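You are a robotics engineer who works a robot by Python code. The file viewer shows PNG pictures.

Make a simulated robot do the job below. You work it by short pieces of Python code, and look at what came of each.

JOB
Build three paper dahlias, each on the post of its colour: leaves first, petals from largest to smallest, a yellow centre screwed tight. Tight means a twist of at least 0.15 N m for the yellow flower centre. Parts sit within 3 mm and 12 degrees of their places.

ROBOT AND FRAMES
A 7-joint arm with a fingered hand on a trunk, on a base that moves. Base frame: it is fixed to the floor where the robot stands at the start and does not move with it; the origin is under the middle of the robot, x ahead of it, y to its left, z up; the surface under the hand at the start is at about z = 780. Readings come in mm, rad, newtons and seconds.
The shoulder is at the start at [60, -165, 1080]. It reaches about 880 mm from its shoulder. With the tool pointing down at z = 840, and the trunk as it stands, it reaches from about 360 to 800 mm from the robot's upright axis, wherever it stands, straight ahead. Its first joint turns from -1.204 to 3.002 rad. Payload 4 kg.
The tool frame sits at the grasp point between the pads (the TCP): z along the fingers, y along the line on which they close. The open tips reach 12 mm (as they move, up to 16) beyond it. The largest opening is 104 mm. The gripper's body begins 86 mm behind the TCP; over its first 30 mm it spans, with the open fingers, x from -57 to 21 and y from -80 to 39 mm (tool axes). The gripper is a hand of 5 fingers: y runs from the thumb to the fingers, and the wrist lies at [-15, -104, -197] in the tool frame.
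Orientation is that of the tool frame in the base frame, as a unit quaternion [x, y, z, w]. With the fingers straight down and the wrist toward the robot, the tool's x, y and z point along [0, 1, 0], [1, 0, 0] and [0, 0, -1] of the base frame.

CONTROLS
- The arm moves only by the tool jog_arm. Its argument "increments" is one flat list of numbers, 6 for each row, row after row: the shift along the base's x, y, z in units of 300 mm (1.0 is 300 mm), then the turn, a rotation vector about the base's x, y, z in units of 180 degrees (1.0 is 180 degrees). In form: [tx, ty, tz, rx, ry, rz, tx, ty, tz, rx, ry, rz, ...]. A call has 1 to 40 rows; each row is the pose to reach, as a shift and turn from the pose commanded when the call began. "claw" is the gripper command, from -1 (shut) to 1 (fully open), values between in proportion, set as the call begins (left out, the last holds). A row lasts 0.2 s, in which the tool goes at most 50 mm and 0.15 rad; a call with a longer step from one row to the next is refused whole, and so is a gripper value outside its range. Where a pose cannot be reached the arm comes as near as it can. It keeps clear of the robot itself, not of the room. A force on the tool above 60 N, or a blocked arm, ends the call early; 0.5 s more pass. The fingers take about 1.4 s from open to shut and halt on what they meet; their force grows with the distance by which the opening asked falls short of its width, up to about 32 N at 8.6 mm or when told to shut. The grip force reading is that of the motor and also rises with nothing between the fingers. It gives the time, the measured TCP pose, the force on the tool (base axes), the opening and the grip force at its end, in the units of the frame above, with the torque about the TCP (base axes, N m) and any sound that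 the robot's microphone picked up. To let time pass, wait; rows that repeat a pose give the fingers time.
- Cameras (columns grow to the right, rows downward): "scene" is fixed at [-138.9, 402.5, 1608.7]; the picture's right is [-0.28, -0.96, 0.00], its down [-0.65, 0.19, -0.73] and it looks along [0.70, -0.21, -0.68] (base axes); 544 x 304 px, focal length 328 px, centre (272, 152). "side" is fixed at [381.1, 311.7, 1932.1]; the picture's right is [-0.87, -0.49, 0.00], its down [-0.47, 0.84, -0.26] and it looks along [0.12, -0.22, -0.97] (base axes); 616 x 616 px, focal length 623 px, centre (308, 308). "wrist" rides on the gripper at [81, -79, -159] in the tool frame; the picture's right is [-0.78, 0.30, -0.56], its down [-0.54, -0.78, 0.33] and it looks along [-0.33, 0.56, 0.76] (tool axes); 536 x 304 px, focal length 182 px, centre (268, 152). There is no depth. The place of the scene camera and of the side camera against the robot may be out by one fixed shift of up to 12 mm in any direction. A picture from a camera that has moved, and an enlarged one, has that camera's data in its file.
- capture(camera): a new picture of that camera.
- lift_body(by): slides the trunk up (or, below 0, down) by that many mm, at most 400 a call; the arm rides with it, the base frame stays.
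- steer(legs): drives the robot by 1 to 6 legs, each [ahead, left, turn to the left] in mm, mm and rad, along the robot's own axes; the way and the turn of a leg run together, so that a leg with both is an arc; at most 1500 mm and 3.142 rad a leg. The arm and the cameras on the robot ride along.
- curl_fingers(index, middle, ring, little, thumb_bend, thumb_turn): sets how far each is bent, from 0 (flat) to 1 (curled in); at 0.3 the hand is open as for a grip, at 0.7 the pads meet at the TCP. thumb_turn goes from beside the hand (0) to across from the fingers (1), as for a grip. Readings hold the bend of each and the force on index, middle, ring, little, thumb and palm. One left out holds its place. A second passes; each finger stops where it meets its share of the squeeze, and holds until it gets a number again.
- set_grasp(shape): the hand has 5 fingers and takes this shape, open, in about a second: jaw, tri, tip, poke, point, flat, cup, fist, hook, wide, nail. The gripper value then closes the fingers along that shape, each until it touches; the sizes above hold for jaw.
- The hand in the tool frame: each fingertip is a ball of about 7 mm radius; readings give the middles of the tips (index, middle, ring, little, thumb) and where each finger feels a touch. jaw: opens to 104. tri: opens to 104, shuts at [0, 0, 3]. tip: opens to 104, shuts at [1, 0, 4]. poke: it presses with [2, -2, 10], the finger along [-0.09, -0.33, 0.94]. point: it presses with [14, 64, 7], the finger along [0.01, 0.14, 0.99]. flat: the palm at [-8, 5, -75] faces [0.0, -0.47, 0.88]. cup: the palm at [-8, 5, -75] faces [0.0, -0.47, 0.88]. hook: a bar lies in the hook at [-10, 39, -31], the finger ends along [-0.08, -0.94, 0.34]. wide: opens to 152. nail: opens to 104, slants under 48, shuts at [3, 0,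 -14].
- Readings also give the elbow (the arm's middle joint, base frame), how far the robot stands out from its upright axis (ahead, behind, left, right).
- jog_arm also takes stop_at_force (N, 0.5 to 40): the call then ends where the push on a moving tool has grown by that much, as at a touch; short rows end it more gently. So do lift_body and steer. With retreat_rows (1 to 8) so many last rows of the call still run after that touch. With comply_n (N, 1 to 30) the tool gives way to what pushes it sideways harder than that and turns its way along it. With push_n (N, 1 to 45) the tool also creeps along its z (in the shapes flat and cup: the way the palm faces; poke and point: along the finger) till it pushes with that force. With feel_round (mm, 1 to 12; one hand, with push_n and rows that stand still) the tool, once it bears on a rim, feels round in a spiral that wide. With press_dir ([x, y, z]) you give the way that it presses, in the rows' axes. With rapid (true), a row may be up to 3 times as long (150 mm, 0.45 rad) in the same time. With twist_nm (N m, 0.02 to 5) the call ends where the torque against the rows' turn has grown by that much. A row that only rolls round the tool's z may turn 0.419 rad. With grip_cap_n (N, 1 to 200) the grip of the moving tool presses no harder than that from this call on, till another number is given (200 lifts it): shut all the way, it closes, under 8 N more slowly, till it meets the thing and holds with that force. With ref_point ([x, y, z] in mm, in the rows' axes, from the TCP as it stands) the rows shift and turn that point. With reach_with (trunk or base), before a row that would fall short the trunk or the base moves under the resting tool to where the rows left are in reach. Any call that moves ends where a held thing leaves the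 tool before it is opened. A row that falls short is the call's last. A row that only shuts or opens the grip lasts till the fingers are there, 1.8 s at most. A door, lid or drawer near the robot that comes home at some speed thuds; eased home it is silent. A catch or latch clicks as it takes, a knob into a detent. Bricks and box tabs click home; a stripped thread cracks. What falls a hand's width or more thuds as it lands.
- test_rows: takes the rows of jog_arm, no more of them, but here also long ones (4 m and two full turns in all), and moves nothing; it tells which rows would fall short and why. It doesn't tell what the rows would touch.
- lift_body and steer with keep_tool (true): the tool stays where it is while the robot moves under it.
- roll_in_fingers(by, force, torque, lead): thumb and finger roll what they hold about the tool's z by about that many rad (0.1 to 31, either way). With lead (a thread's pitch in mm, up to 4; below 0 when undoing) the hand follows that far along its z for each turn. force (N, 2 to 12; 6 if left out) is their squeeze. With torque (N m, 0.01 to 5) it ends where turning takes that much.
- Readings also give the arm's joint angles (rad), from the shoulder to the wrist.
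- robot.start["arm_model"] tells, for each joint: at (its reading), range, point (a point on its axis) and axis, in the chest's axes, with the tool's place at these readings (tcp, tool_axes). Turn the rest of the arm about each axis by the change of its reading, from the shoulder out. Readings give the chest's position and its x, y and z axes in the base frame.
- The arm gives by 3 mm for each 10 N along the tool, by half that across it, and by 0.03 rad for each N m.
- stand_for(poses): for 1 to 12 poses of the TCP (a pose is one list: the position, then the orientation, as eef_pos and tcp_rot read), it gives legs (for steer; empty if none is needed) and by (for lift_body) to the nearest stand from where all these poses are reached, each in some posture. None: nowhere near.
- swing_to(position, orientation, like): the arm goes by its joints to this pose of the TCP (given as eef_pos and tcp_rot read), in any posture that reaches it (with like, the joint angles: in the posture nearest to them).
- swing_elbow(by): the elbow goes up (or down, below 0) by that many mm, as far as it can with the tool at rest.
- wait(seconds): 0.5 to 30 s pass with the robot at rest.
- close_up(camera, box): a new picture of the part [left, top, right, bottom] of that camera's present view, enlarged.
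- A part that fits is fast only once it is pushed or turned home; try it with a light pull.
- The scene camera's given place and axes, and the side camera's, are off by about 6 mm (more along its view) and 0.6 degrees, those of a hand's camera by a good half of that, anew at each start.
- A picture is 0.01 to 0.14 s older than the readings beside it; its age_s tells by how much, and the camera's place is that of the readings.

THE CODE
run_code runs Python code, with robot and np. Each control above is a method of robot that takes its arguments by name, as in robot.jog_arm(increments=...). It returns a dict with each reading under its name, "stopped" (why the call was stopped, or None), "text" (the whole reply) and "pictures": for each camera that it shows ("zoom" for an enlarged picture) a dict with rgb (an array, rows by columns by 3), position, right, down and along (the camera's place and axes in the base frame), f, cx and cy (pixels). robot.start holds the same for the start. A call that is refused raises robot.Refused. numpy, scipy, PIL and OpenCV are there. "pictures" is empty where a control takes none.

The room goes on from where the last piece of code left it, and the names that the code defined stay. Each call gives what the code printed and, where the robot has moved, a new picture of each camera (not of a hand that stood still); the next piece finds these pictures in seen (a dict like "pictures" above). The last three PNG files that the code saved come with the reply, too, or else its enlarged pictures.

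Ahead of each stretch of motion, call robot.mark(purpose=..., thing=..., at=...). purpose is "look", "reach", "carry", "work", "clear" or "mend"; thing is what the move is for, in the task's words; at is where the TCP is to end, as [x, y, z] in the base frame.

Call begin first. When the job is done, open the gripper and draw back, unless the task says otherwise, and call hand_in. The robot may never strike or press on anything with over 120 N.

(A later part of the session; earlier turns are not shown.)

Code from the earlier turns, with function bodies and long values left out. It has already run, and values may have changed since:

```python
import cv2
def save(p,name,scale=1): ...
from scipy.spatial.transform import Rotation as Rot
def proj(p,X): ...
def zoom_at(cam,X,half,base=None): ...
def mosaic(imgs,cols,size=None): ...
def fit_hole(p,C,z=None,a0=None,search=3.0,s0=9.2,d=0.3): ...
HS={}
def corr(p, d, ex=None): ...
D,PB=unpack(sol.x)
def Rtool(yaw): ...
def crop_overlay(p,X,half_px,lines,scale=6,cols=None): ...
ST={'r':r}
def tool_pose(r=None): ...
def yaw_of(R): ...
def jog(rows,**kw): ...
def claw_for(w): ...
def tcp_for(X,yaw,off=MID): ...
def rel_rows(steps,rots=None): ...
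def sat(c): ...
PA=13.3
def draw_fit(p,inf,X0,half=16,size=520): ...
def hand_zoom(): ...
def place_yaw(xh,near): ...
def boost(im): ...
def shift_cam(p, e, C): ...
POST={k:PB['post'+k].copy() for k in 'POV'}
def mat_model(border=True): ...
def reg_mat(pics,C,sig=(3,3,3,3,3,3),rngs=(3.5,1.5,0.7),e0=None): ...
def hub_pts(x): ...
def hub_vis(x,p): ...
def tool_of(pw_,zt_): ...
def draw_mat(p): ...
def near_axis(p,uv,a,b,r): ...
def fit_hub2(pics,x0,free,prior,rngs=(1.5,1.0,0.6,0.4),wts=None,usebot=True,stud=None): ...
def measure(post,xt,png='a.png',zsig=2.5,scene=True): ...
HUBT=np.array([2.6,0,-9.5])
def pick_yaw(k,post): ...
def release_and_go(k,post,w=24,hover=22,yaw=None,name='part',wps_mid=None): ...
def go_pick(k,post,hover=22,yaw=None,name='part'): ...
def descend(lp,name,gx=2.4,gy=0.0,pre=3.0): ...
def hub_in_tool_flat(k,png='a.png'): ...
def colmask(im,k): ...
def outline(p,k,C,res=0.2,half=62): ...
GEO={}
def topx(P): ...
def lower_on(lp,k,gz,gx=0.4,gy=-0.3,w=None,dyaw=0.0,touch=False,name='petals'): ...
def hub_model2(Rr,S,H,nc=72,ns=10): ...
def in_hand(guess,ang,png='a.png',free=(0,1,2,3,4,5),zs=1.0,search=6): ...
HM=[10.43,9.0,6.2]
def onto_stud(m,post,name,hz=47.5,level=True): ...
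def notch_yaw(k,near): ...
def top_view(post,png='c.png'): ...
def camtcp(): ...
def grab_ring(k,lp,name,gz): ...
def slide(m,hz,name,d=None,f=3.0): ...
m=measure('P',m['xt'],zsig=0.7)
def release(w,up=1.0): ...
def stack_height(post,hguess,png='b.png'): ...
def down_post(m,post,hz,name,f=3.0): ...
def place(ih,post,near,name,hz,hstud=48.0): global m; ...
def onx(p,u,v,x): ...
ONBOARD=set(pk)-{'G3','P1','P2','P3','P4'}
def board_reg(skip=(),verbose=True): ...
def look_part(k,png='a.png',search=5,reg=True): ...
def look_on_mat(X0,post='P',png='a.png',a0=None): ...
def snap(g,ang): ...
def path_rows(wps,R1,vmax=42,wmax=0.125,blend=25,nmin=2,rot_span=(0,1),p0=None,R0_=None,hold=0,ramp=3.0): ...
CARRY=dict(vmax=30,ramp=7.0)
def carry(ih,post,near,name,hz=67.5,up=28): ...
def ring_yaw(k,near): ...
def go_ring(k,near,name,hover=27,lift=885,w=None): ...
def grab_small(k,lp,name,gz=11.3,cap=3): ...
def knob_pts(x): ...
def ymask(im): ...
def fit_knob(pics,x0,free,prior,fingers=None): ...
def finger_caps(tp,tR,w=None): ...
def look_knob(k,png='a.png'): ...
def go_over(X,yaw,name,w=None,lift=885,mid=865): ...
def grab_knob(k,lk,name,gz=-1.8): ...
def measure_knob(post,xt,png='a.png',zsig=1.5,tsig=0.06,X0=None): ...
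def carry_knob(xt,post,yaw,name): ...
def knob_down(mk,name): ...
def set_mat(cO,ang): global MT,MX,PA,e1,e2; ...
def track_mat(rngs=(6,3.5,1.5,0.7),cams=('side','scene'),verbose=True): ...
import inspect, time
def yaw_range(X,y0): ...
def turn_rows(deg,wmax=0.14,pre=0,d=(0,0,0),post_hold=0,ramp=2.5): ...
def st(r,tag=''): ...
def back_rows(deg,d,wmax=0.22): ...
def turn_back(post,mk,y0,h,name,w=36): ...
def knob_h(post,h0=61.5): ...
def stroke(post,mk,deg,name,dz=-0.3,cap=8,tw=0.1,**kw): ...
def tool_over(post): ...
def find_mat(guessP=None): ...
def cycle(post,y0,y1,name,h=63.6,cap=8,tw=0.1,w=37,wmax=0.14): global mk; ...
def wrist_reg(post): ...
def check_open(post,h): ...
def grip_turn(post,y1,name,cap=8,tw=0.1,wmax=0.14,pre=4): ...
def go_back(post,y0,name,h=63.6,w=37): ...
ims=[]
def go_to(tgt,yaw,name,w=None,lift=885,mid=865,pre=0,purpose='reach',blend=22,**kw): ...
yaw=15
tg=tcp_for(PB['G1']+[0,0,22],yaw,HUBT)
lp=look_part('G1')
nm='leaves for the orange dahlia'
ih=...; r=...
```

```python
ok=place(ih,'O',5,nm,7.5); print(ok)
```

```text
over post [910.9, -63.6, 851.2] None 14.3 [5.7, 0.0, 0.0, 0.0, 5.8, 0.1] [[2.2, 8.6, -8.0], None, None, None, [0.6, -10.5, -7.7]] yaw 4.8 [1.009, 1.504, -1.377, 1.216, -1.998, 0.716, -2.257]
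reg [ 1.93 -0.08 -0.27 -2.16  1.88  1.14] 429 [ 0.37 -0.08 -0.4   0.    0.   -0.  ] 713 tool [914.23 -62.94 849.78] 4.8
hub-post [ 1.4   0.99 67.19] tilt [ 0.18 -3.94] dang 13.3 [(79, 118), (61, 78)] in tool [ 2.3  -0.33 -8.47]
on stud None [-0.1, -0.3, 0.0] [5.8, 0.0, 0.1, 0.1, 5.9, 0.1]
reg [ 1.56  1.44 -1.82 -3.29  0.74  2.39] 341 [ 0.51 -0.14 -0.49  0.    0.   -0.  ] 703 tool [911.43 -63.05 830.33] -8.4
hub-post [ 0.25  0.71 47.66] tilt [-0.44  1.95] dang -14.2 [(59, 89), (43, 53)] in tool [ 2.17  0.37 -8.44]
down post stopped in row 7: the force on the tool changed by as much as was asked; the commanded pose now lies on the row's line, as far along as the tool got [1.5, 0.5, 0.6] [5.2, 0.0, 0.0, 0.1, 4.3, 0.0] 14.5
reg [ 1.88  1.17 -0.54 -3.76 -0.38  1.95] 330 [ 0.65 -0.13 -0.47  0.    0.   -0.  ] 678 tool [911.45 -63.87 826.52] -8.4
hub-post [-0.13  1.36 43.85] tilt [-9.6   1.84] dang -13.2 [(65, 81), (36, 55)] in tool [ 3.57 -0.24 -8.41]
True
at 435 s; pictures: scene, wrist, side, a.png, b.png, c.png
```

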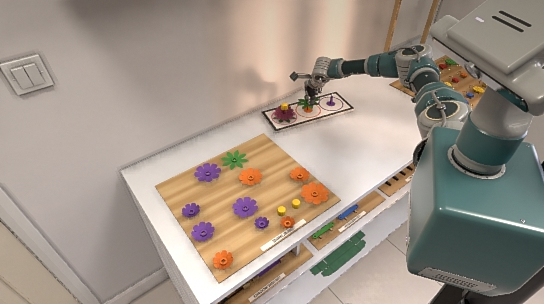

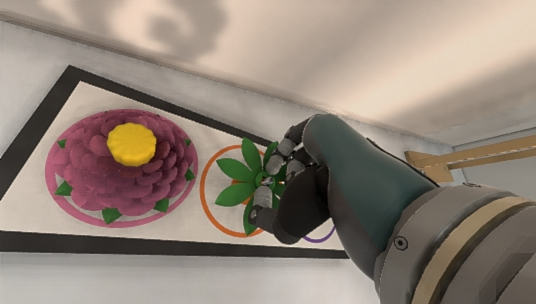

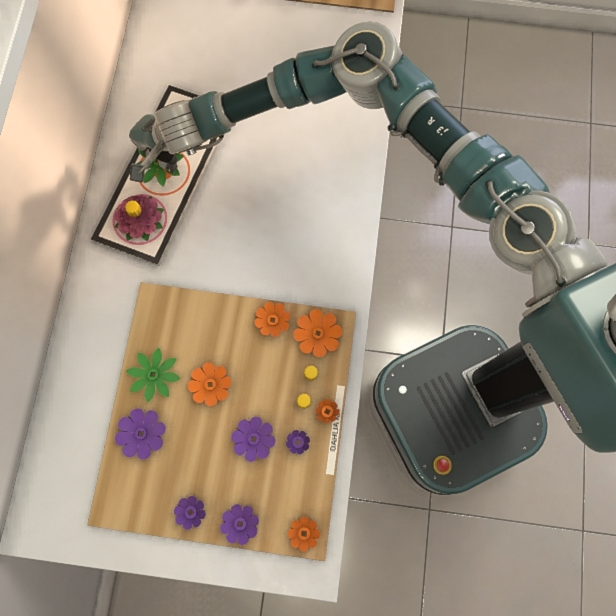

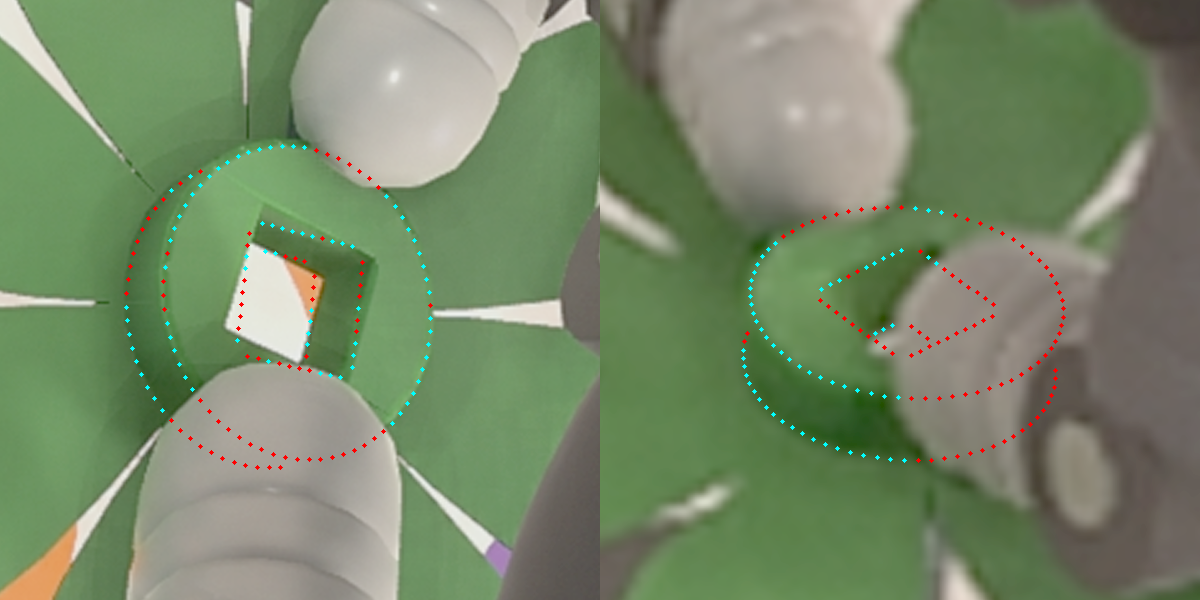

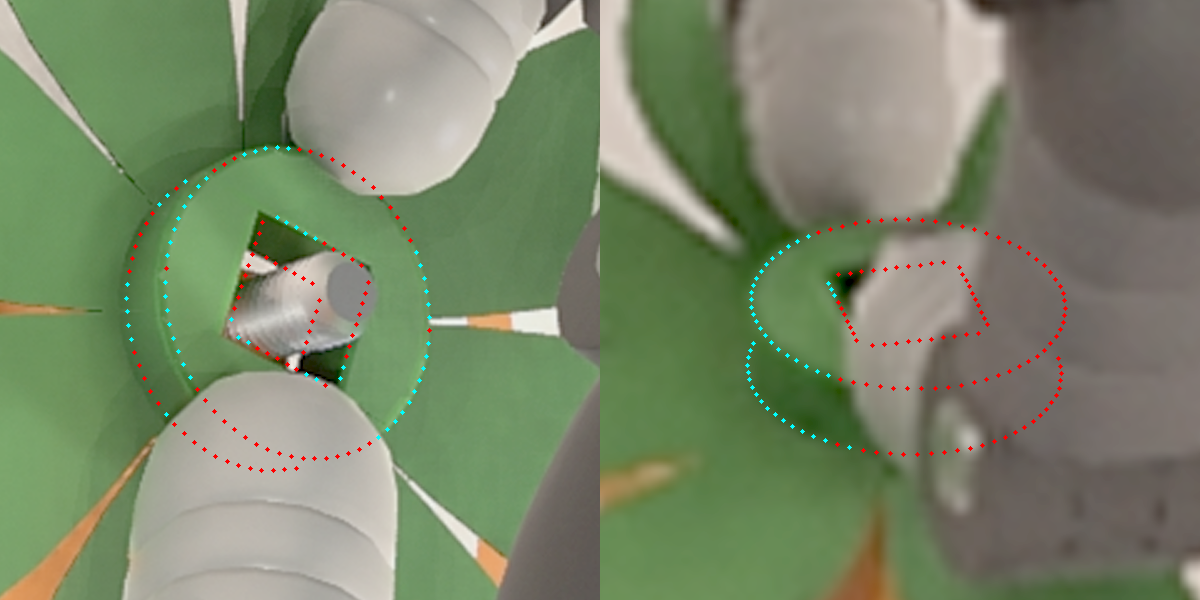

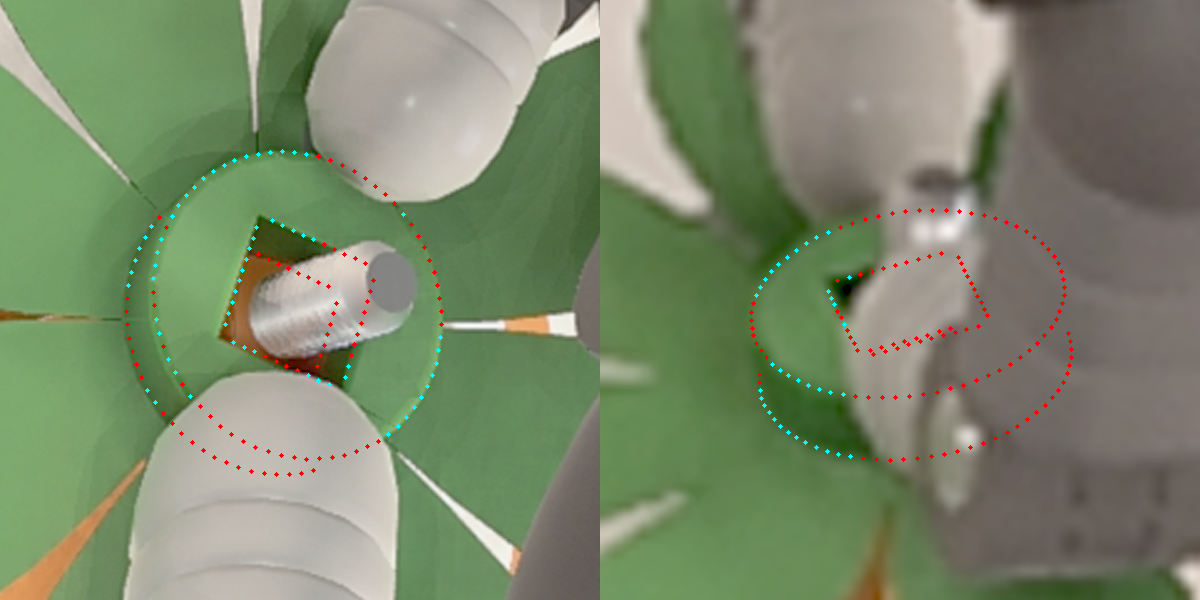

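```python
def measure(post,xt,png='a.png',zsig=2.5,scene=True):
    pw,tp,tR,ew,i1=wrist_reg(post); X0=tp+tR@np.array(xt[:3]); pics=[pw]
    if scene:
        zs_=zoom_at('scene',(POST[post]+X0)/2+[0,0,8],40)
        es,i2=reg_mat([corr(zs_,D['scene'])],POST[post],sig=(2,2,2,.01,.01,.01)); pics.append(shift_cam(corr(zs_,D['scene']),es,POST[post]))
    else: es=None;i2={'n':0}
    starts=[[*X0,*xt[3:6],*HM]]
    try:
        q,s=fit_hole(pw,X0,a0=xt[5],search=4,s0=9.3); a=xt[5]+(q[2]-xt[5]+np.pi/4)%(np.pi/2)-np.pi/4
        starts.append([q[0],q[1],X0[2],xt[3],xt[4],a,*HM]); starts.append([q[0],q[1],X0[2],0,0,a,*HM])
    except Exception as ex: print('fit_hole',ex)
    for dx,dy in ((1,0),(-1,0),(0,1),(0,-1)): starts.append([X0[0]+dx,X0[1]+dy,X0[2],*xt[3:6],*HM])
    pri={2:(X0[2],zsig),3:(0,.12),4:(0,.12),5:(xt[5],0.15)}
    c=[fit_hub2([pw],s_,[0,1,3,4,5],{k:v for k,v in pri.items() if k!=2},rngs=(1.2,0.7,0.4),stud=POST[post]) for s_ in starts]
    xb,ib,_=max(c,key=lambda t:t[1][0]['n'])
    # slide along the wrist ray to meet the scene view
    ray_=(xb[:3]-pw['position']); ray_/=abs(ray_[2]); c=[]
    for h in ((0,-1.2,1.2) if scene else (0,)):
        s_=xb.copy(); s_[:3]+=ray_*h
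        c.append(fit_hub2(pics,s_,[0,1,2,3,4,5],pri,rngs=(0.8,0.6,0.4),stud=POST[post],wts=[1,0.5][:len(pics)]))
    x,infs,sd=max(c,key=lambda t:sum(i['n'] for i in t[1]))
    xt2=np.r_[(x[:3]-tp)@tR,x[3:6]]; dang=(np.degrees(x[5])-PA+45)%90-45
    print('reg',i1['n'],i2['n'],'tool',tp-POST[post],round(yaw_of(Rot.from_matrix(tR)),1),'| hub-post',x[:3]-POST[post],'tilt',np.degrees(x[3:5]),'dang',round(dang,1),[(i['n'],i['tot']) for i in infs],'in tool',xt2[:3])
    im=mosaic([boost(draw_fit(p,i,x[:3],size=600,half=20)) for p,i in zip(pics,infs)],2)
    if png: save(im,png)
    return dict(x=x,xt=xt2,off=x[:3]-POST[post],tp=tp,tR=tR,pics=pics,im=im,dang=dang,q=infs[0]['n']/max(infs[0]['tot'],1))
t0=time.time(); track_mat(); m=measure('O',m['xt'],zsig=0.7,png='a.png'); print(time.time()-t0)
```

```text
mat 996 1372 angle 8.03 shift from start: P [7.71 3.9 ] O [-2.46  1.96] V [-12.58   0.07]
reg 326 673 tool [-0.87 -2.18 35.45] -8.5 | hub-post [-0.4   1.7  44.27] tilt [-11.55   1.34] dang -13.7 [(79, 83), (33, 55)] in tool [ 3.86 -0.59 -8.81]
10.489540815353394
at 435 s; pictures: a.png
```

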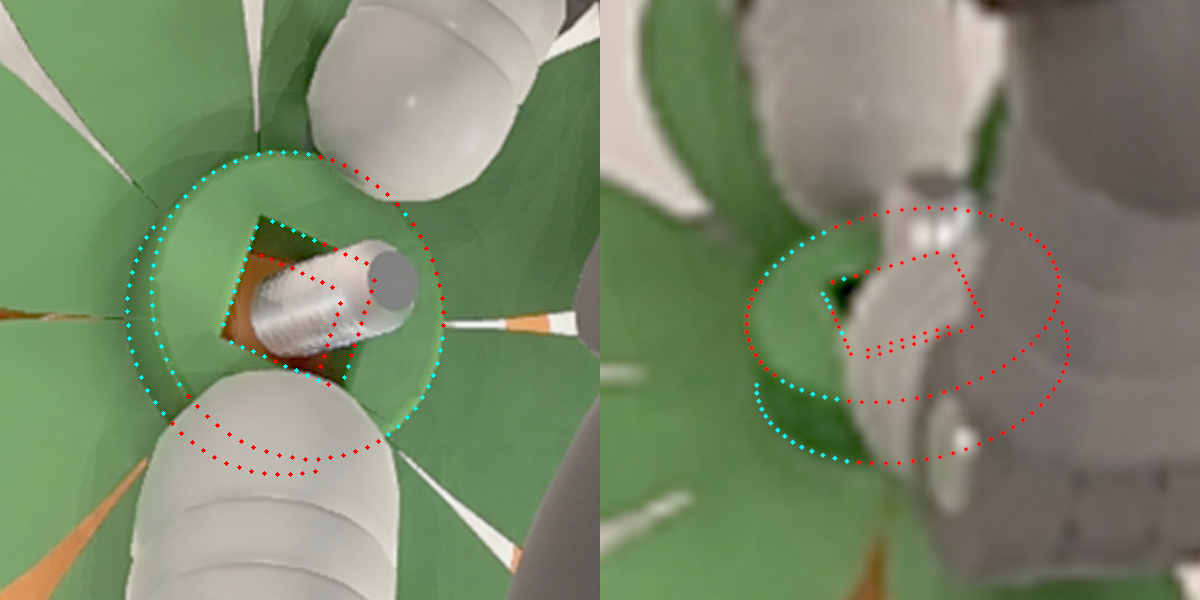

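```python
robot.mark(purpose='mend',thing=nm,at=[float(v) for v in m['tp']+[0,0,3.6]])
d=np.array([0.3,-1.0,3.6]); rv=np.radians([0,0,13.5])
r=jog(rel_rows([d*[0,0,.6],d*[.5,.5,1],d,d],[rv*0,rv*.3,rv*.75,rv]),ref_point=[float(v) for v in m['x'][:3]-m['tp']]); st(r)
xt=m['xt'].copy(); xt[5]+=rv[2]; xt[3]*=0.7
m=measure('O',xt,zsig=0.7,png='a.png')
```

```text
t 436.2 stop: None yaw 4.7 w 14.2 F [0.2, -0.7, 0.3] T [0.02, -0.03, -0.02] ff [5.3, 0.0, 0.0, 0.1, 5.5, 0.0] [[1.7, 9.0, -8.6], None, None, None, [3.0, -12.2, -6.9]] None
reg 375 685 tool [-0.13 -3.15 38.71] 4.9 | hub-post [-0.48 -0.23 46.59] tilt [-7.24 -1.95] dang -1.7 [(71, 86), (44, 54)] in tool [ 2.92 -0.48 -7.87]
at 436 s; pictures: scene, wrist, side, a.png
```

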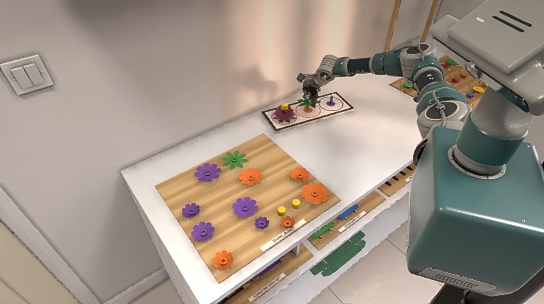

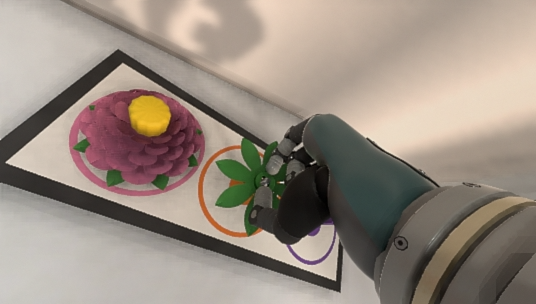

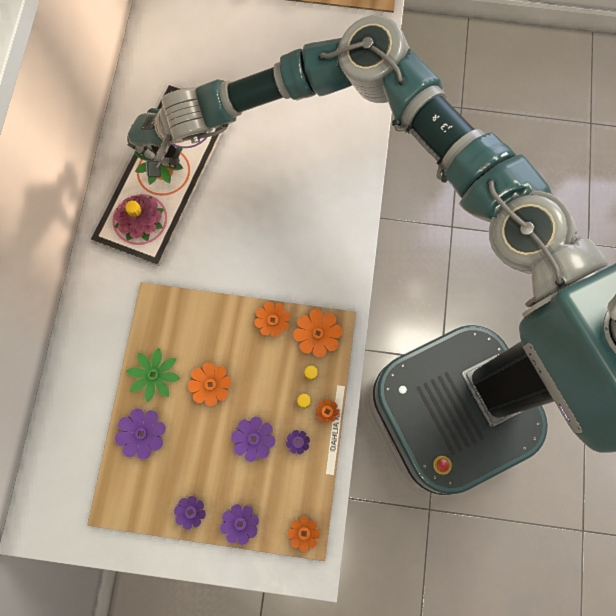

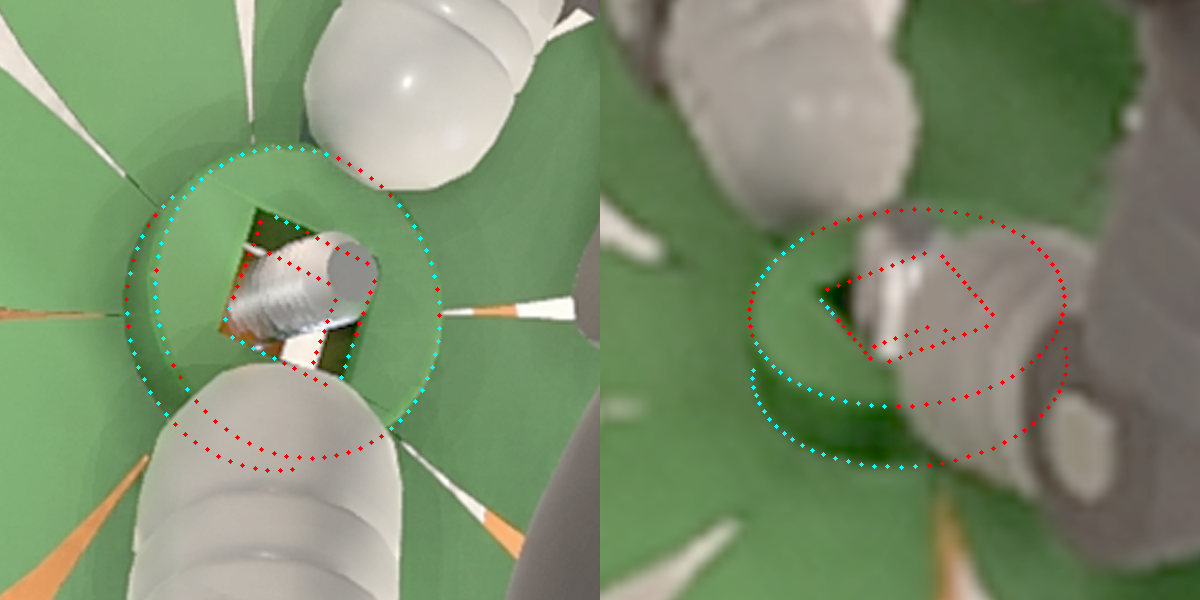

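```python
pw=m['pics'][0]; res_=[]
for tx in (-14,-10,-6):
  for z in (-1,0,1):
    for dx,dy in ((0,0),(.5,0),(0,.5),(-.5,0),(0,-.5),(.5,.5)):
        s_=m['x'].copy(); s_[3]=np.radians(tx); ray_=(s_[:3]-pw['position']); ray_/=abs(ray_[2]); s_[:3]+=ray_*z+[dx,dy,0]
        x,infs,_=fit_hub2([pw],s_,[0,1,2,3,4,5],{2:(m['x'][2],2)},rngs=(0.8,0.5,0.4),stud=POST['O'])
        res_.append((infs[0]['n'],infs[0]['tot'],x,infs[0]))
res_.sort(key=lambda t:-t[0])
for n,tot,x,i in res_[:6]: print(n,tot,x[:3]-POST['O'],np.degrees(x[3:6]))
x=res_[0][2]
save(boost(draw_fit(pw,res_[0][3],x[:3],size=900,half=20)),'a.png')
```

```text
80 90 [-0.8   0.71 47.9 ] [-13.7    5.5    5.37]
77 88 [-0.6   0.21 46.82] [-13.51   0.43   8.25]
77 87 [-0.58  0.19 46.77] [-13.63   0.58   8.22]
77 88 [-0.69  0.09 47.19] [-6.84 -0.09 10.08]
77 89 [-0.61  0.22 46.86] [-13.48   0.34   8.13]
77 83 [-0.59  0.03 47.05] [-7.27  0.18  9.91]
at 436 s; pictures: a.png
```

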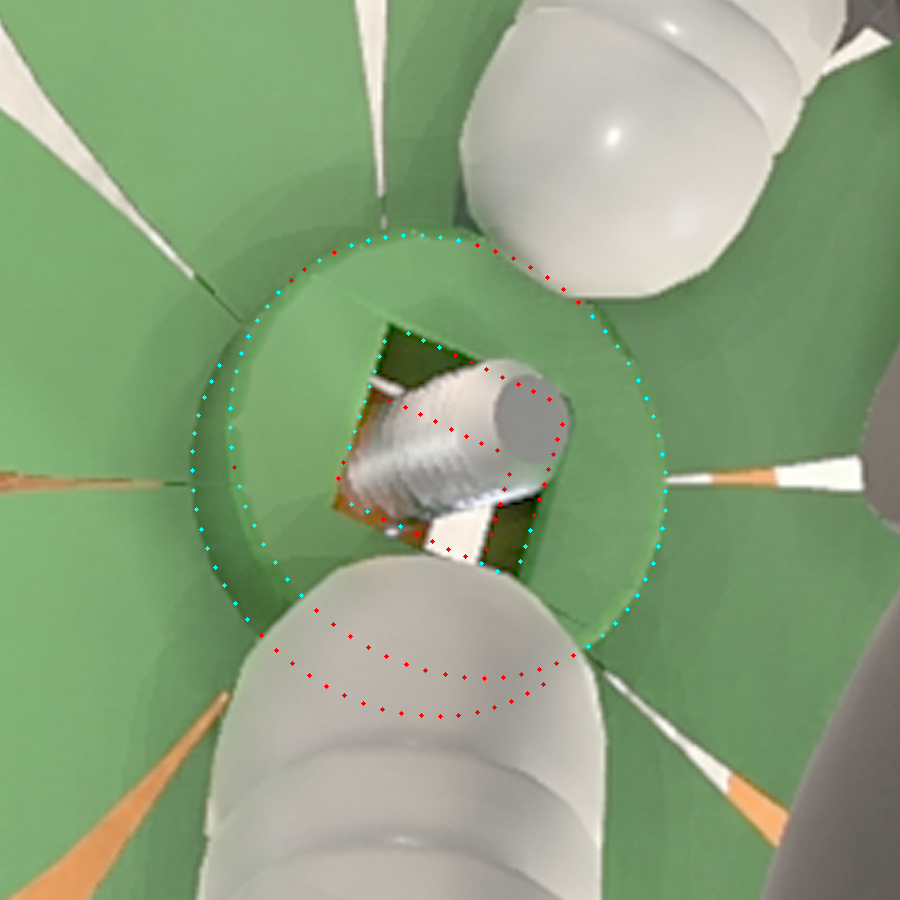

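```python
x=np.array(res_[1][2]); rv=np.radians([11.0,0,0]); ref=x[:3]-m['tp']
d=np.array([0.5,-0.2,0.6])
rows=rel_rows([d*.5,d,d,d],[rv*.2,rv*.55,rv*.87,rv])
print(robot.test_rows(increments=rows)['text'][:60])
r=jog(rows,ref_point=[float(v) for v in ref]); st(r)
xt=np.r_[ref@m['tR'],np.radians(-1.5),0,np.radians(PA)]
m=measure('O',xt,zsig=0.7,png='a.png')
```

```text
every row is in reach
fingertips at the last pose, as now be
 t 437.9 stop: None yaw 5.5 w 14.2 F [0.5, 0.6, 1.0] T [0.03, -0.02, 0.0] ff [5.2, 0.1, 0.0, 0.1, 5.4, 0.0] [[2.4, 9.1, -8.5], None, None, None, [3.2, -12.2, -7.1]] None
reg 354 694 tool [ 0.07 -2.73 38.69] 5.5 | hub-post [-0.53 -1.27 47.13] tilt [ 2.7  -3.12] dang 14.1 [(69, 83), (50, 54)] in tool [ 3.05 -0.77 -7.98]
at 438 s; pictures: scene, wrist, side, a.png
```

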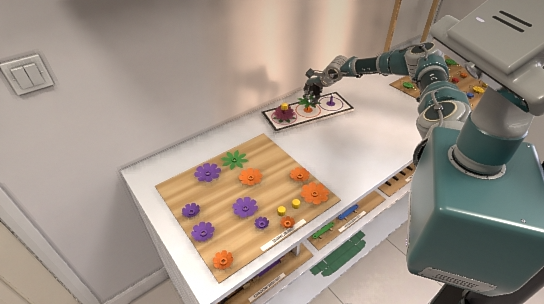

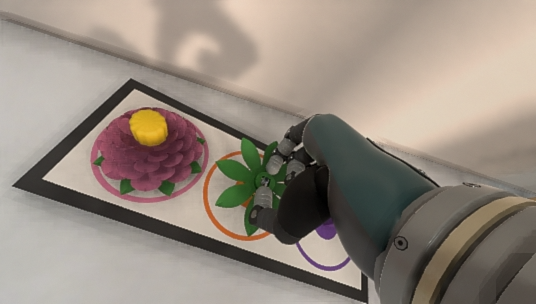

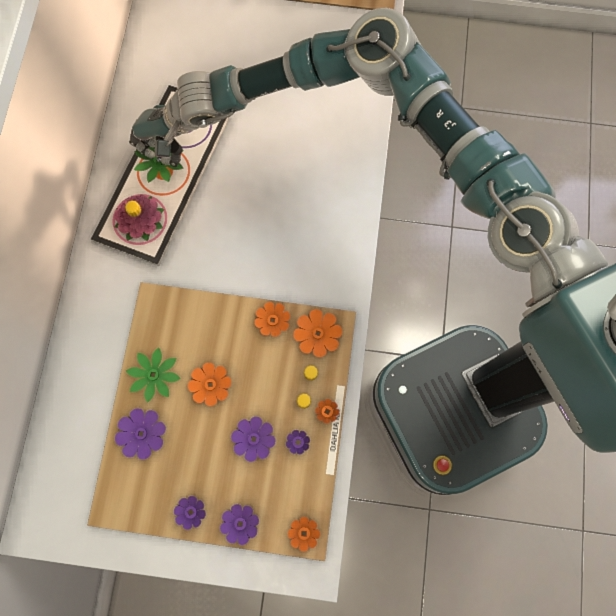

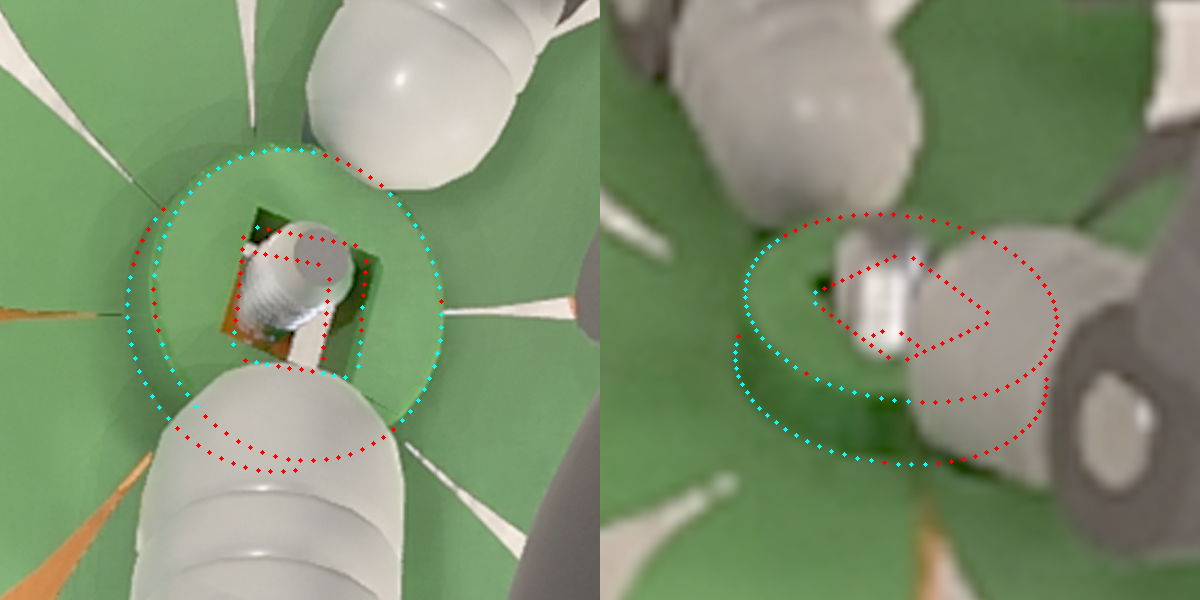

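```python
X=m['tp']+m['tR']@xt[:3]; print('carried-over hub',X-POST['O'])
pw=m['pics'][0]
xx=np.array([*X,np.radians(-2.5),np.radians(0.4),np.radians(8.5),*HM])
Pts=hub_pts(xx)[0]
th=np.linspace(0,2*np.pi,40)
cur=[POST['O']+np.c_[2.2*np.cos(th),2.2*np.sin(th),53+0*th],POST['O']+np.c_[3*np.cos(th),3*np.sin(th),39.5+0*th]]
hp=16*pw['f']/((X-pw['position'])@pw['along'])
im=crop_overlay(pw,X,hp,cur,scale=450/hp); u,v=proj(pw,X); o=np.array([int(u-hp),int(v-hp)])
for p_ in proj(pw,Pts): cv2.circle(im,tuple(int(t) for t in (p_-o)*450/hp),2,(255,0,0),-1)
save(boost(im),'a.png')
```

```text
carried-over hub [-0.35 -0.97 47.29]
at 438 s; pictures: a.png
```

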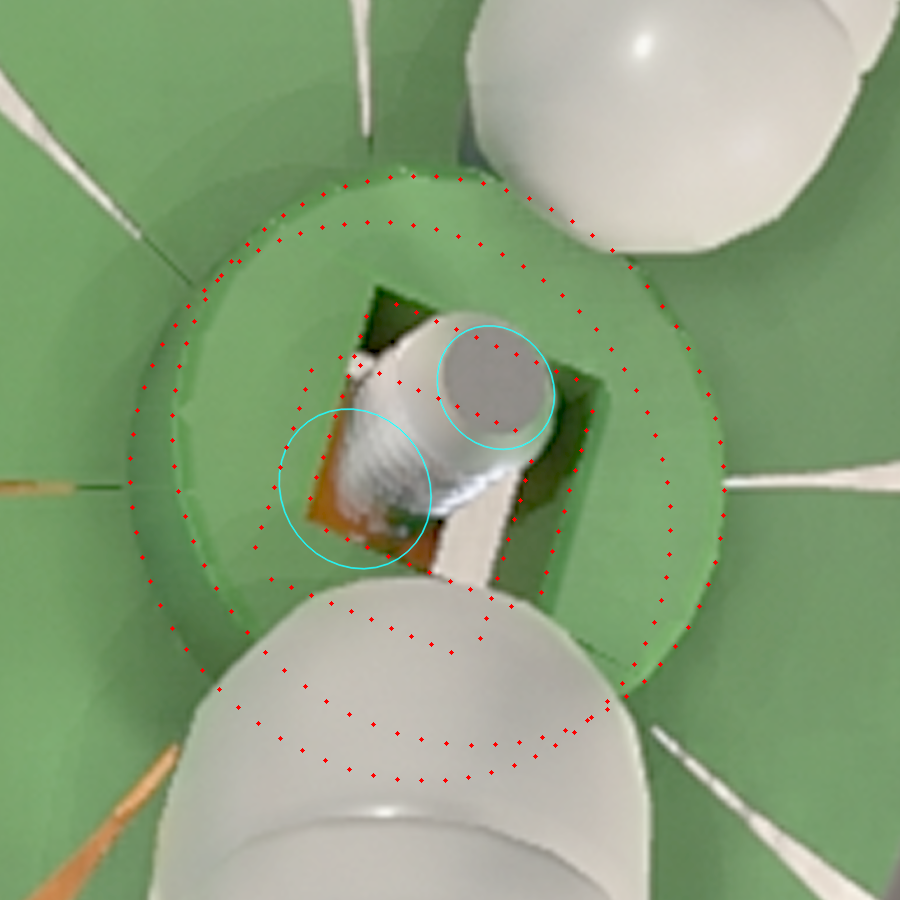

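```python
m['off']=X-POST['O']; m['xt']=np.r_[xt[:3],np.radians([-2.5,0.4,8.5])]
r=down_post(m,'O',7.5,nm)
pw,tp,tR,ew,i1=wrist_reg('O'); print('hub by tool',tp+tR@xt[:3]-POST['O'],i1['n'])
save(boost(pw['rgb']),'a.png',1.6); save(zoom_at('scene',POST['O']+[0,0,20],30),'b.png',2)
```

```text
down post None [-0.7, 0.4, 0.2] [4.6, 0.0, 0.0, 0.0, 5.3, 0.0] 13.6
hub by tool [0.25 0.02 7.25] 288
at 441 s; pictures: scene, wrist, side, a.png, b.png
```

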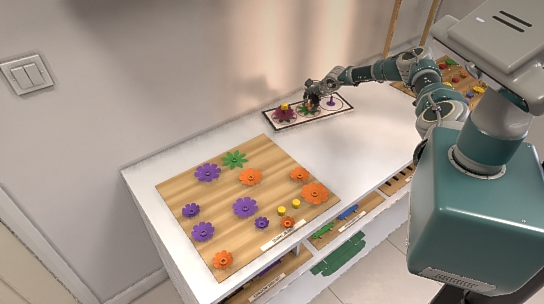

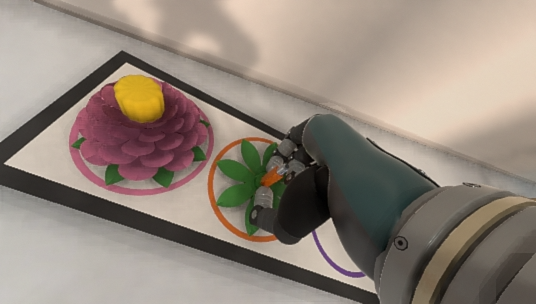

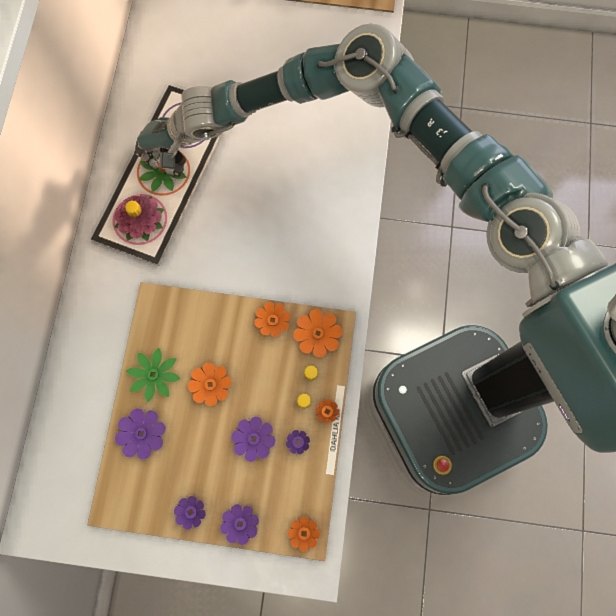

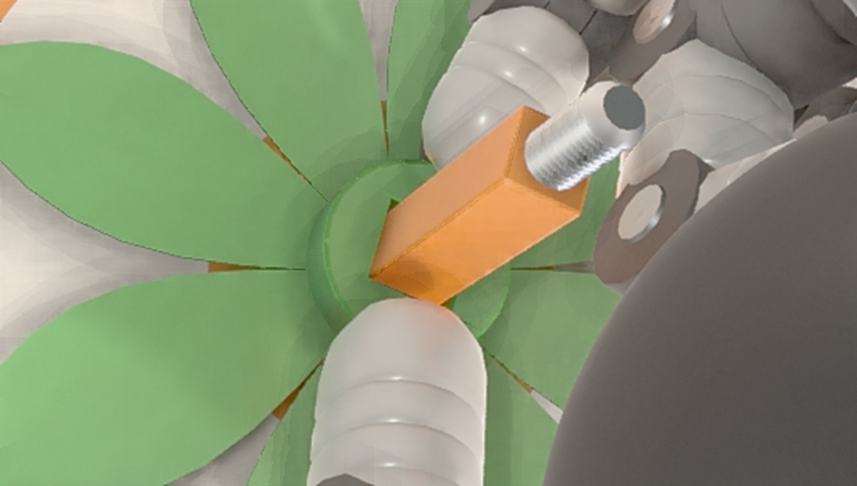

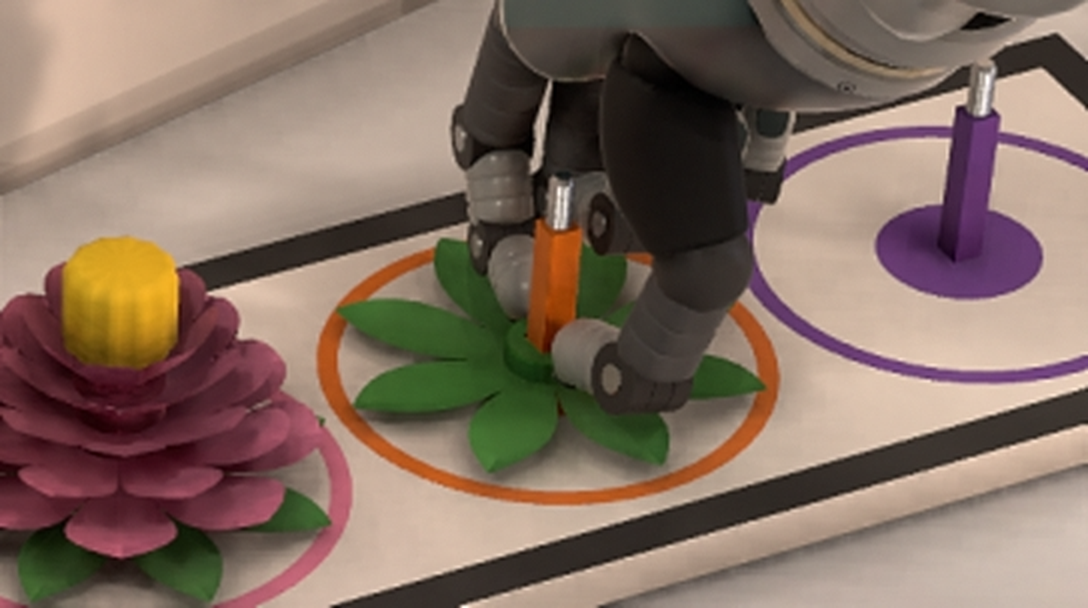

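```python
robot.mark(purpose='clear',thing=nm,at=[float(v) for v in tool_pose()[0]])
r=jog(rel_rows([[0,0,0],[0,0,.5]]),claw=claw_for(25)); st(r,'open')
nm='leaves for the purple dahlia'
yaw=13; tg=tcp_for(PB['G2']+[0,0,22],yaw,HUBT)
r=go_to(tg,yaw,nm,lift=888,mid=868,blend=24)
lp=look_part('G2')
track_mat()
save(zoom_at('scene',POST['O']+[0,0,20],30),'b.png',2); top_view('O')
```

```text
open t 442.7 stop: None yaw 5.4 w 25.9 F [-0.5, 0.7, 0.0] T [0.0, 0.02, -0.01] ff [0.1, 0.0, 0.1, 0.0, 0.0, 0.1] None None
at [707.9, 294.7, 804.6] None yaw 13 w 25.9 [1.127, 0.857, -1.422, 1.429, -2.496, 1.236, -1.632]
board reg ['V1'] [ 1.52  0.47  0.29  0.05  0.   -0.23] sd z 1.22 res 0.1
G2 seen-off [ 0.09 -0.63] dz by size -0.47 ang 21.0 21.1 score 4.7 133 139 in tool [ 0.48 -0.99 13.61] tool [708.54 295.93 803.97] eef [707.9, 294.7, 804.6]
mat 827 1140 angle 8.03 shift from start: P [7.88 3.84] O [-2.29  1.9 ] V [-12.41   0.  ]
at 447 s; pictures: scene, wrist, side, a.png, b.png, c.png
```

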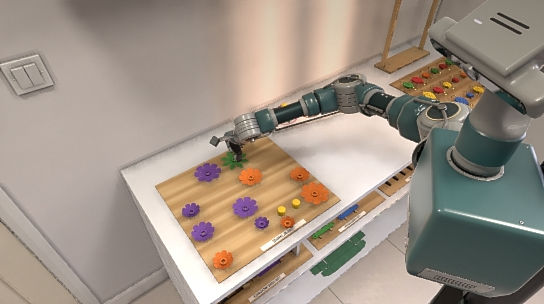

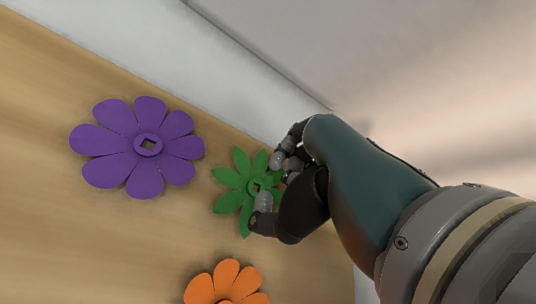

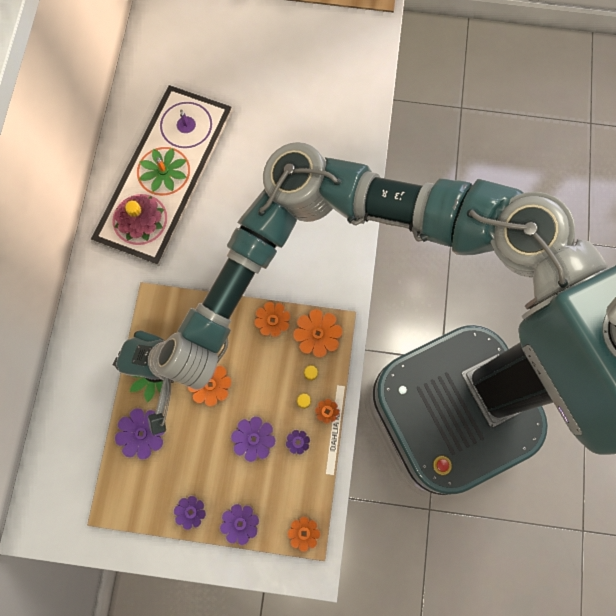

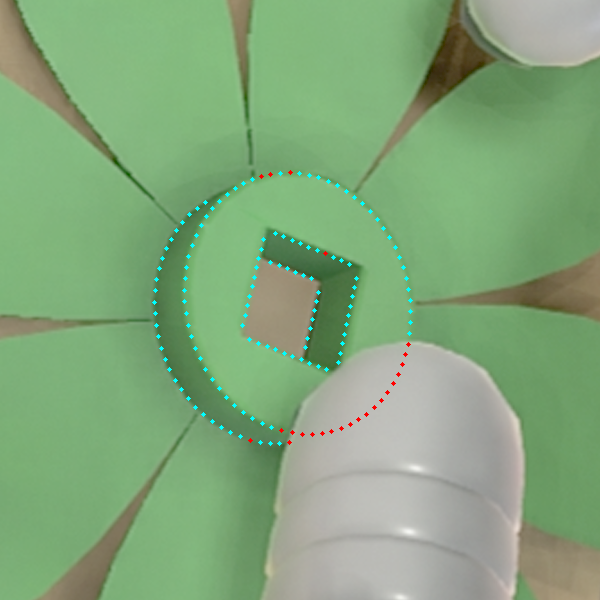

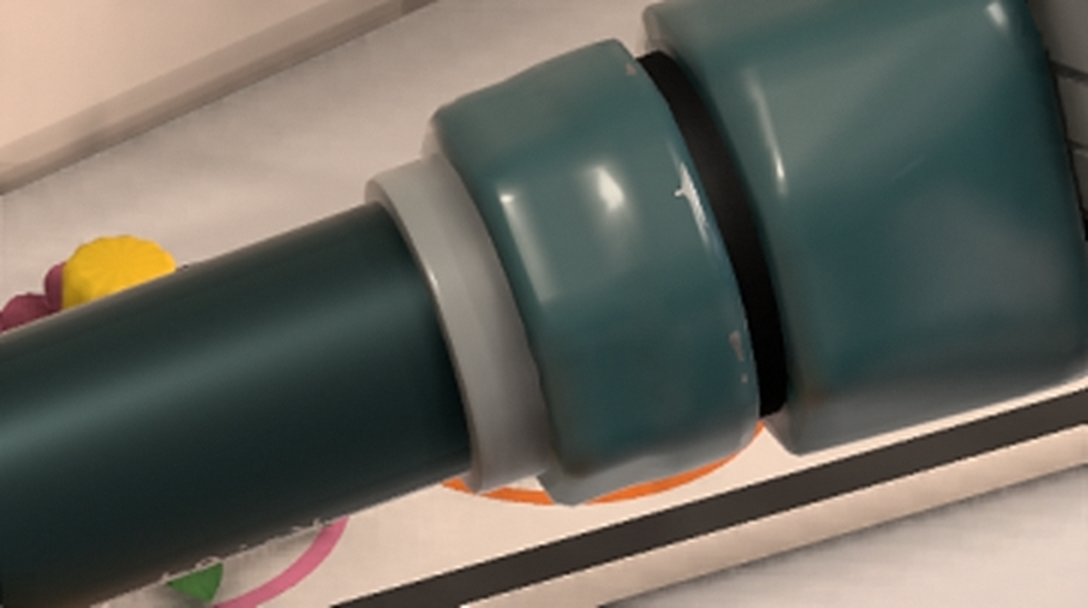

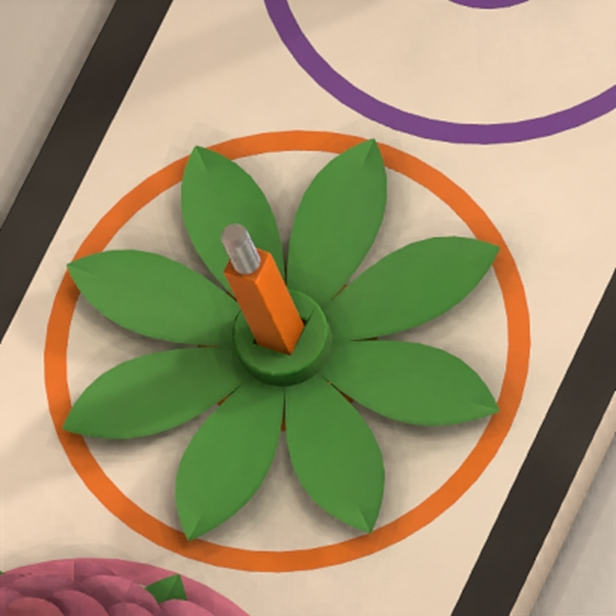

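```python
def measure(post,xt,png='a.png',zsig=2.5,scene=True,asig=0.07):
    pw,tp,tR,ew,i1=wrist_reg(post); X0=tp+tR@np.array(xt[:3]); pics=[pw]
    if scene:
        zs_=zoom_at('scene',(POST[post]+X0)/2+[0,0,8],40)
        es,i2=reg_mat([corr(zs_,D['scene'])],POST[post],sig=(2,2,2,.01,.01,.01)); pics.append(shift_cam(corr(zs_,D['scene']),es,POST[post]))
    else: es=None;i2={'n':0}
    starts=[]
    for s0 in (9.0,9.9):
        H=[HM[0],s0,HM[2]]; starts.append([*X0,*xt[3:6],*H])
        q,s=fit_hole(pw,X0,a0=xt[5],search=4,s0=s0+0.2); a=xt[5]+(q[2]-xt[5]+np.pi/4)%(np.pi/2)-np.pi/4
        starts.append([q[0],q[1],X0[2],xt[3],xt[4],a,*H]); starts.append([q[0],q[1],X0[2],xt[3],xt[4],xt[5],*H])
        for dx,dy in ((.8,0),(-.8,0),(0,.8),(0,-.8)): starts.append([X0[0]+dx,X0[1]+dy,X0[2],*xt[3:6],*H])
    pri={2:(X0[2],zsig),3:(xt[3],.1),4:(xt[4],.1),5:(xt[5],asig),7:(9.3,0.4)}
    c=[fit_hub2([pw],s_,[0,1,3,4,5,7],{k:v for k,v in pri.items() if k!=2},rngs=(1.0,0.6,0.4),stud=POST[post]) for s_ in starts]
    score=lambda t:sum(i['n']*w for i,w in zip(t[1],(1,.5)))-1.5*((t[0][5]-xt[5])/asig)**2
    xb,ib,_=max(c,key=score)
    ray_=(xb[:3]-pw['position']); ray_/=abs(ray_[2]); c=[]
    for h in ((0,-1.2,1.2) if scene else (0,)):
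        s_=xb.copy(); s_[:3]+=ray_*h
        c.append(fit_hub2(pics,s_,[0,1,2,3,4,5],pri,rngs=(0.6,0.5,0.4),stud=POST[post],wts=[1,0.5][:len(pics)]))
    x,infs,sd=max(c,key=score)
    xt2=np.r_[(x[:3]-tp)@tR,x[3:6]]; dang=(np.degrees(x[5])-PA+45)%90-45
    print('reg',i1['n'],i2['n'],'tool',tp-POST[post],round(yaw_of(Rot.from_matrix(tR)),1),'| hub-post',x[:3]-POST[post],'tilt',np.degrees(x[3:5]),'dang',round(dang,1),'hole',round(x[7],2),[(i['n'],i['tot']) for i in infs],'in tool',xt2[:3])
    im=mosaic([boost(draw_fit(p,i,x[:3],size=600,half=20)) for p,i in zip(pics,infs)],2)
    if png: save(im,png)
    return dict(x=x,xt=xt2,off=x[:3]-POST[post],tp=tp,tR=tR,pics=pics,im=im,dang=dang,q=infs[0]['n']/max(infs[0]['tot'],1),nreg=i1['n'])
def place(ih,post,near,name,hz,hstud=48.0):
    global m
    xt=carry(ih,post,near,name)
    if xt is None or ST['r']['stopped']: return False
    m=measure(post,xt,png='a.png')
    if np.linalg.norm(m['off'][:2])>7 or abs(m['off'][2]-67)>5 or np.degrees(np.linalg.norm(m['x'][3:5]))>10 or abs(m['dang'])>6 or m['q']<0.72 or m['nreg']<200: print('CHECK'); return False
    return place2(post,name,hz,hstud)
def place2(post,name,hz,hstud=48.0):
    global m
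    xt=onto_stud(m,post,name,hz=hstud)
    m=measure(post,xt,zsig=0.7,png='b.png')
    if ST['r']['stopped'] or np.linalg.norm(m['off'][:2])>2.2 or abs(m['dang'])>4.5 or np.degrees(np.linalg.norm(m['x'][3:5]))>6: print('CHECK'); return False
    r=down_post(m,post,hz,name)
    m=measure(post,m['xt'],zsig=0.7,png='c.png')
    return not r['stopped']
r=descend(lp,nm)
r=jog(rel_rows([[0,0,0]]*5),push_n=3,claw=-1,grip_cap_n=5); st(r,'shut'); print(r['fingertips'][0],r['fingertips'][4])
if r['finger forces'][0]>2.5 and r['finger forces'][4]>2.5:
    robot.mark(purpose='carry',thing=nm,at=[float(v) for v in tool_pose()[0]+[0,0,16]])
    r=jog(rel_rows([[0,0,3],[0,0,9],[0,0,16]])); st(r,'lift'); ONBOARD.discard('G2')
ih=in_hand([3,0,-8.8],lp['x'][5])
```

```text
down [706.9, 293.0, 781.3] [-0.6, -1.2, 3.5] [2.6, 0.1, 0.0, 0.1, 1.5, 0.0] [[4.5, 23.1, -7.7], None, None, None, [-2.0, -22.5, -8.8]] None
shut t 451.1 stop: None yaw 12.8 w 15.3 F [0.1, 0.5, 3.7] T [0.01, -0.01, 0.04] ff [6.9, 0.0, 0.1, 0.0, 6.2, 0.1] [[3.4, 9.5, -9.3], None, None, None, [2.9, -12.0, -10.3]] None
[2.3, 13.8, -13.9] [3.6, -16.2, -15.2]
lift t 452.2 stop: None yaw 12.8 w 13.6 F [0.0, 0.3, -0.5] T [0.0, 0.01, -0.01] ff [4.8, 0.0, 0.0, 0.0, 4.8, 0.1] [[2.1, 8.9, -8.5], None, None, None, [3.0, -10.6, -8.0]] None
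in hand [ 3.8  -0.51 -8.72] tilt [-1.45  0.57] hole-yaw 5.4 [10.43  9.    6.2 ] score 4.3 109 123
at 452 s; pictures: scene, wrist, side, a.png
```

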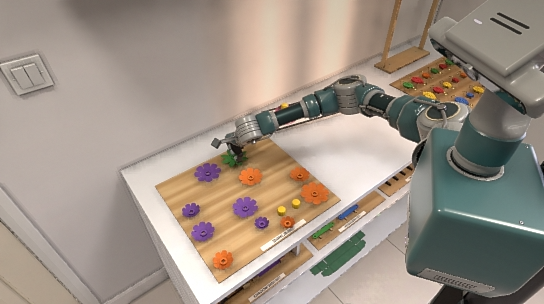

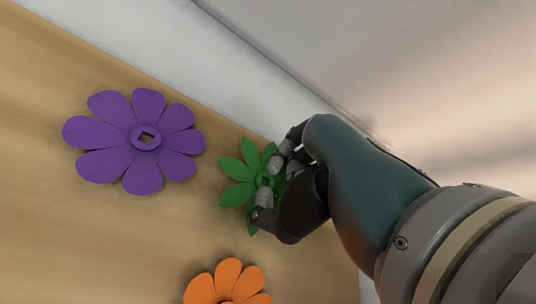

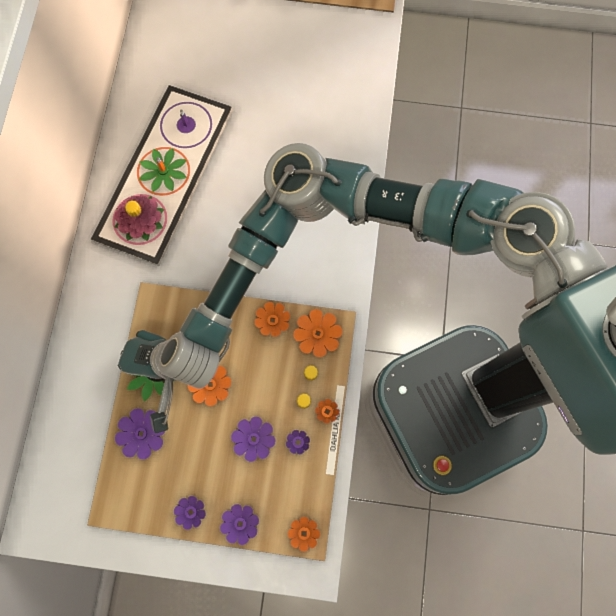

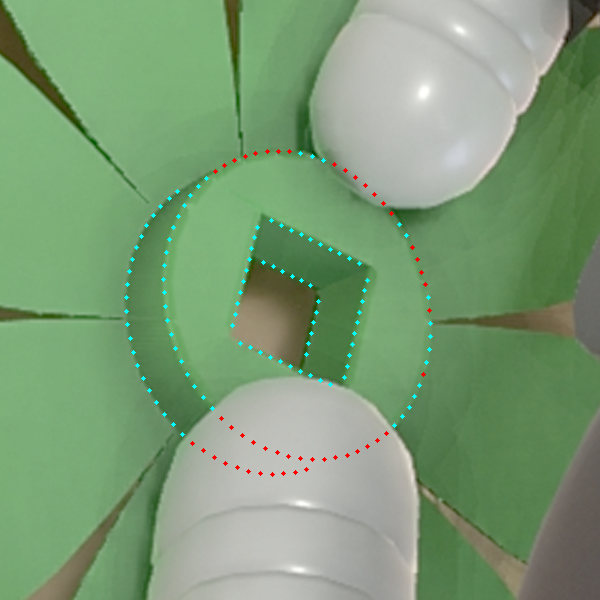

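```python
ok=place(ih,'V',0,nm,7.5); print(ok)
```

```text
over post [925.1, -177.7, 851.7] None 13.6 [4.5, 0.0, 0.1, 0.0, 4.5, 0.0] [[1.9, 9.1, -8.5], None, None, None, [3.0, -11.3, -8.5]] yaw 2.6 [0.92, 1.616, -1.428, 1.08, -1.667, 0.55, -2.567]
reg 300 548 tool [ 0.44 -3.56 58.58] 3.1 | hub-post [-0.22  0.07 66.89] tilt [0.19 2.21] dang 0.0 hole 9.37 [(86, 122), (43, 87)] in tool [ 3.64 -0.48 -8.31]
CHECK
False
at 458 s; pictures: scene, wrist, side, a.png
```

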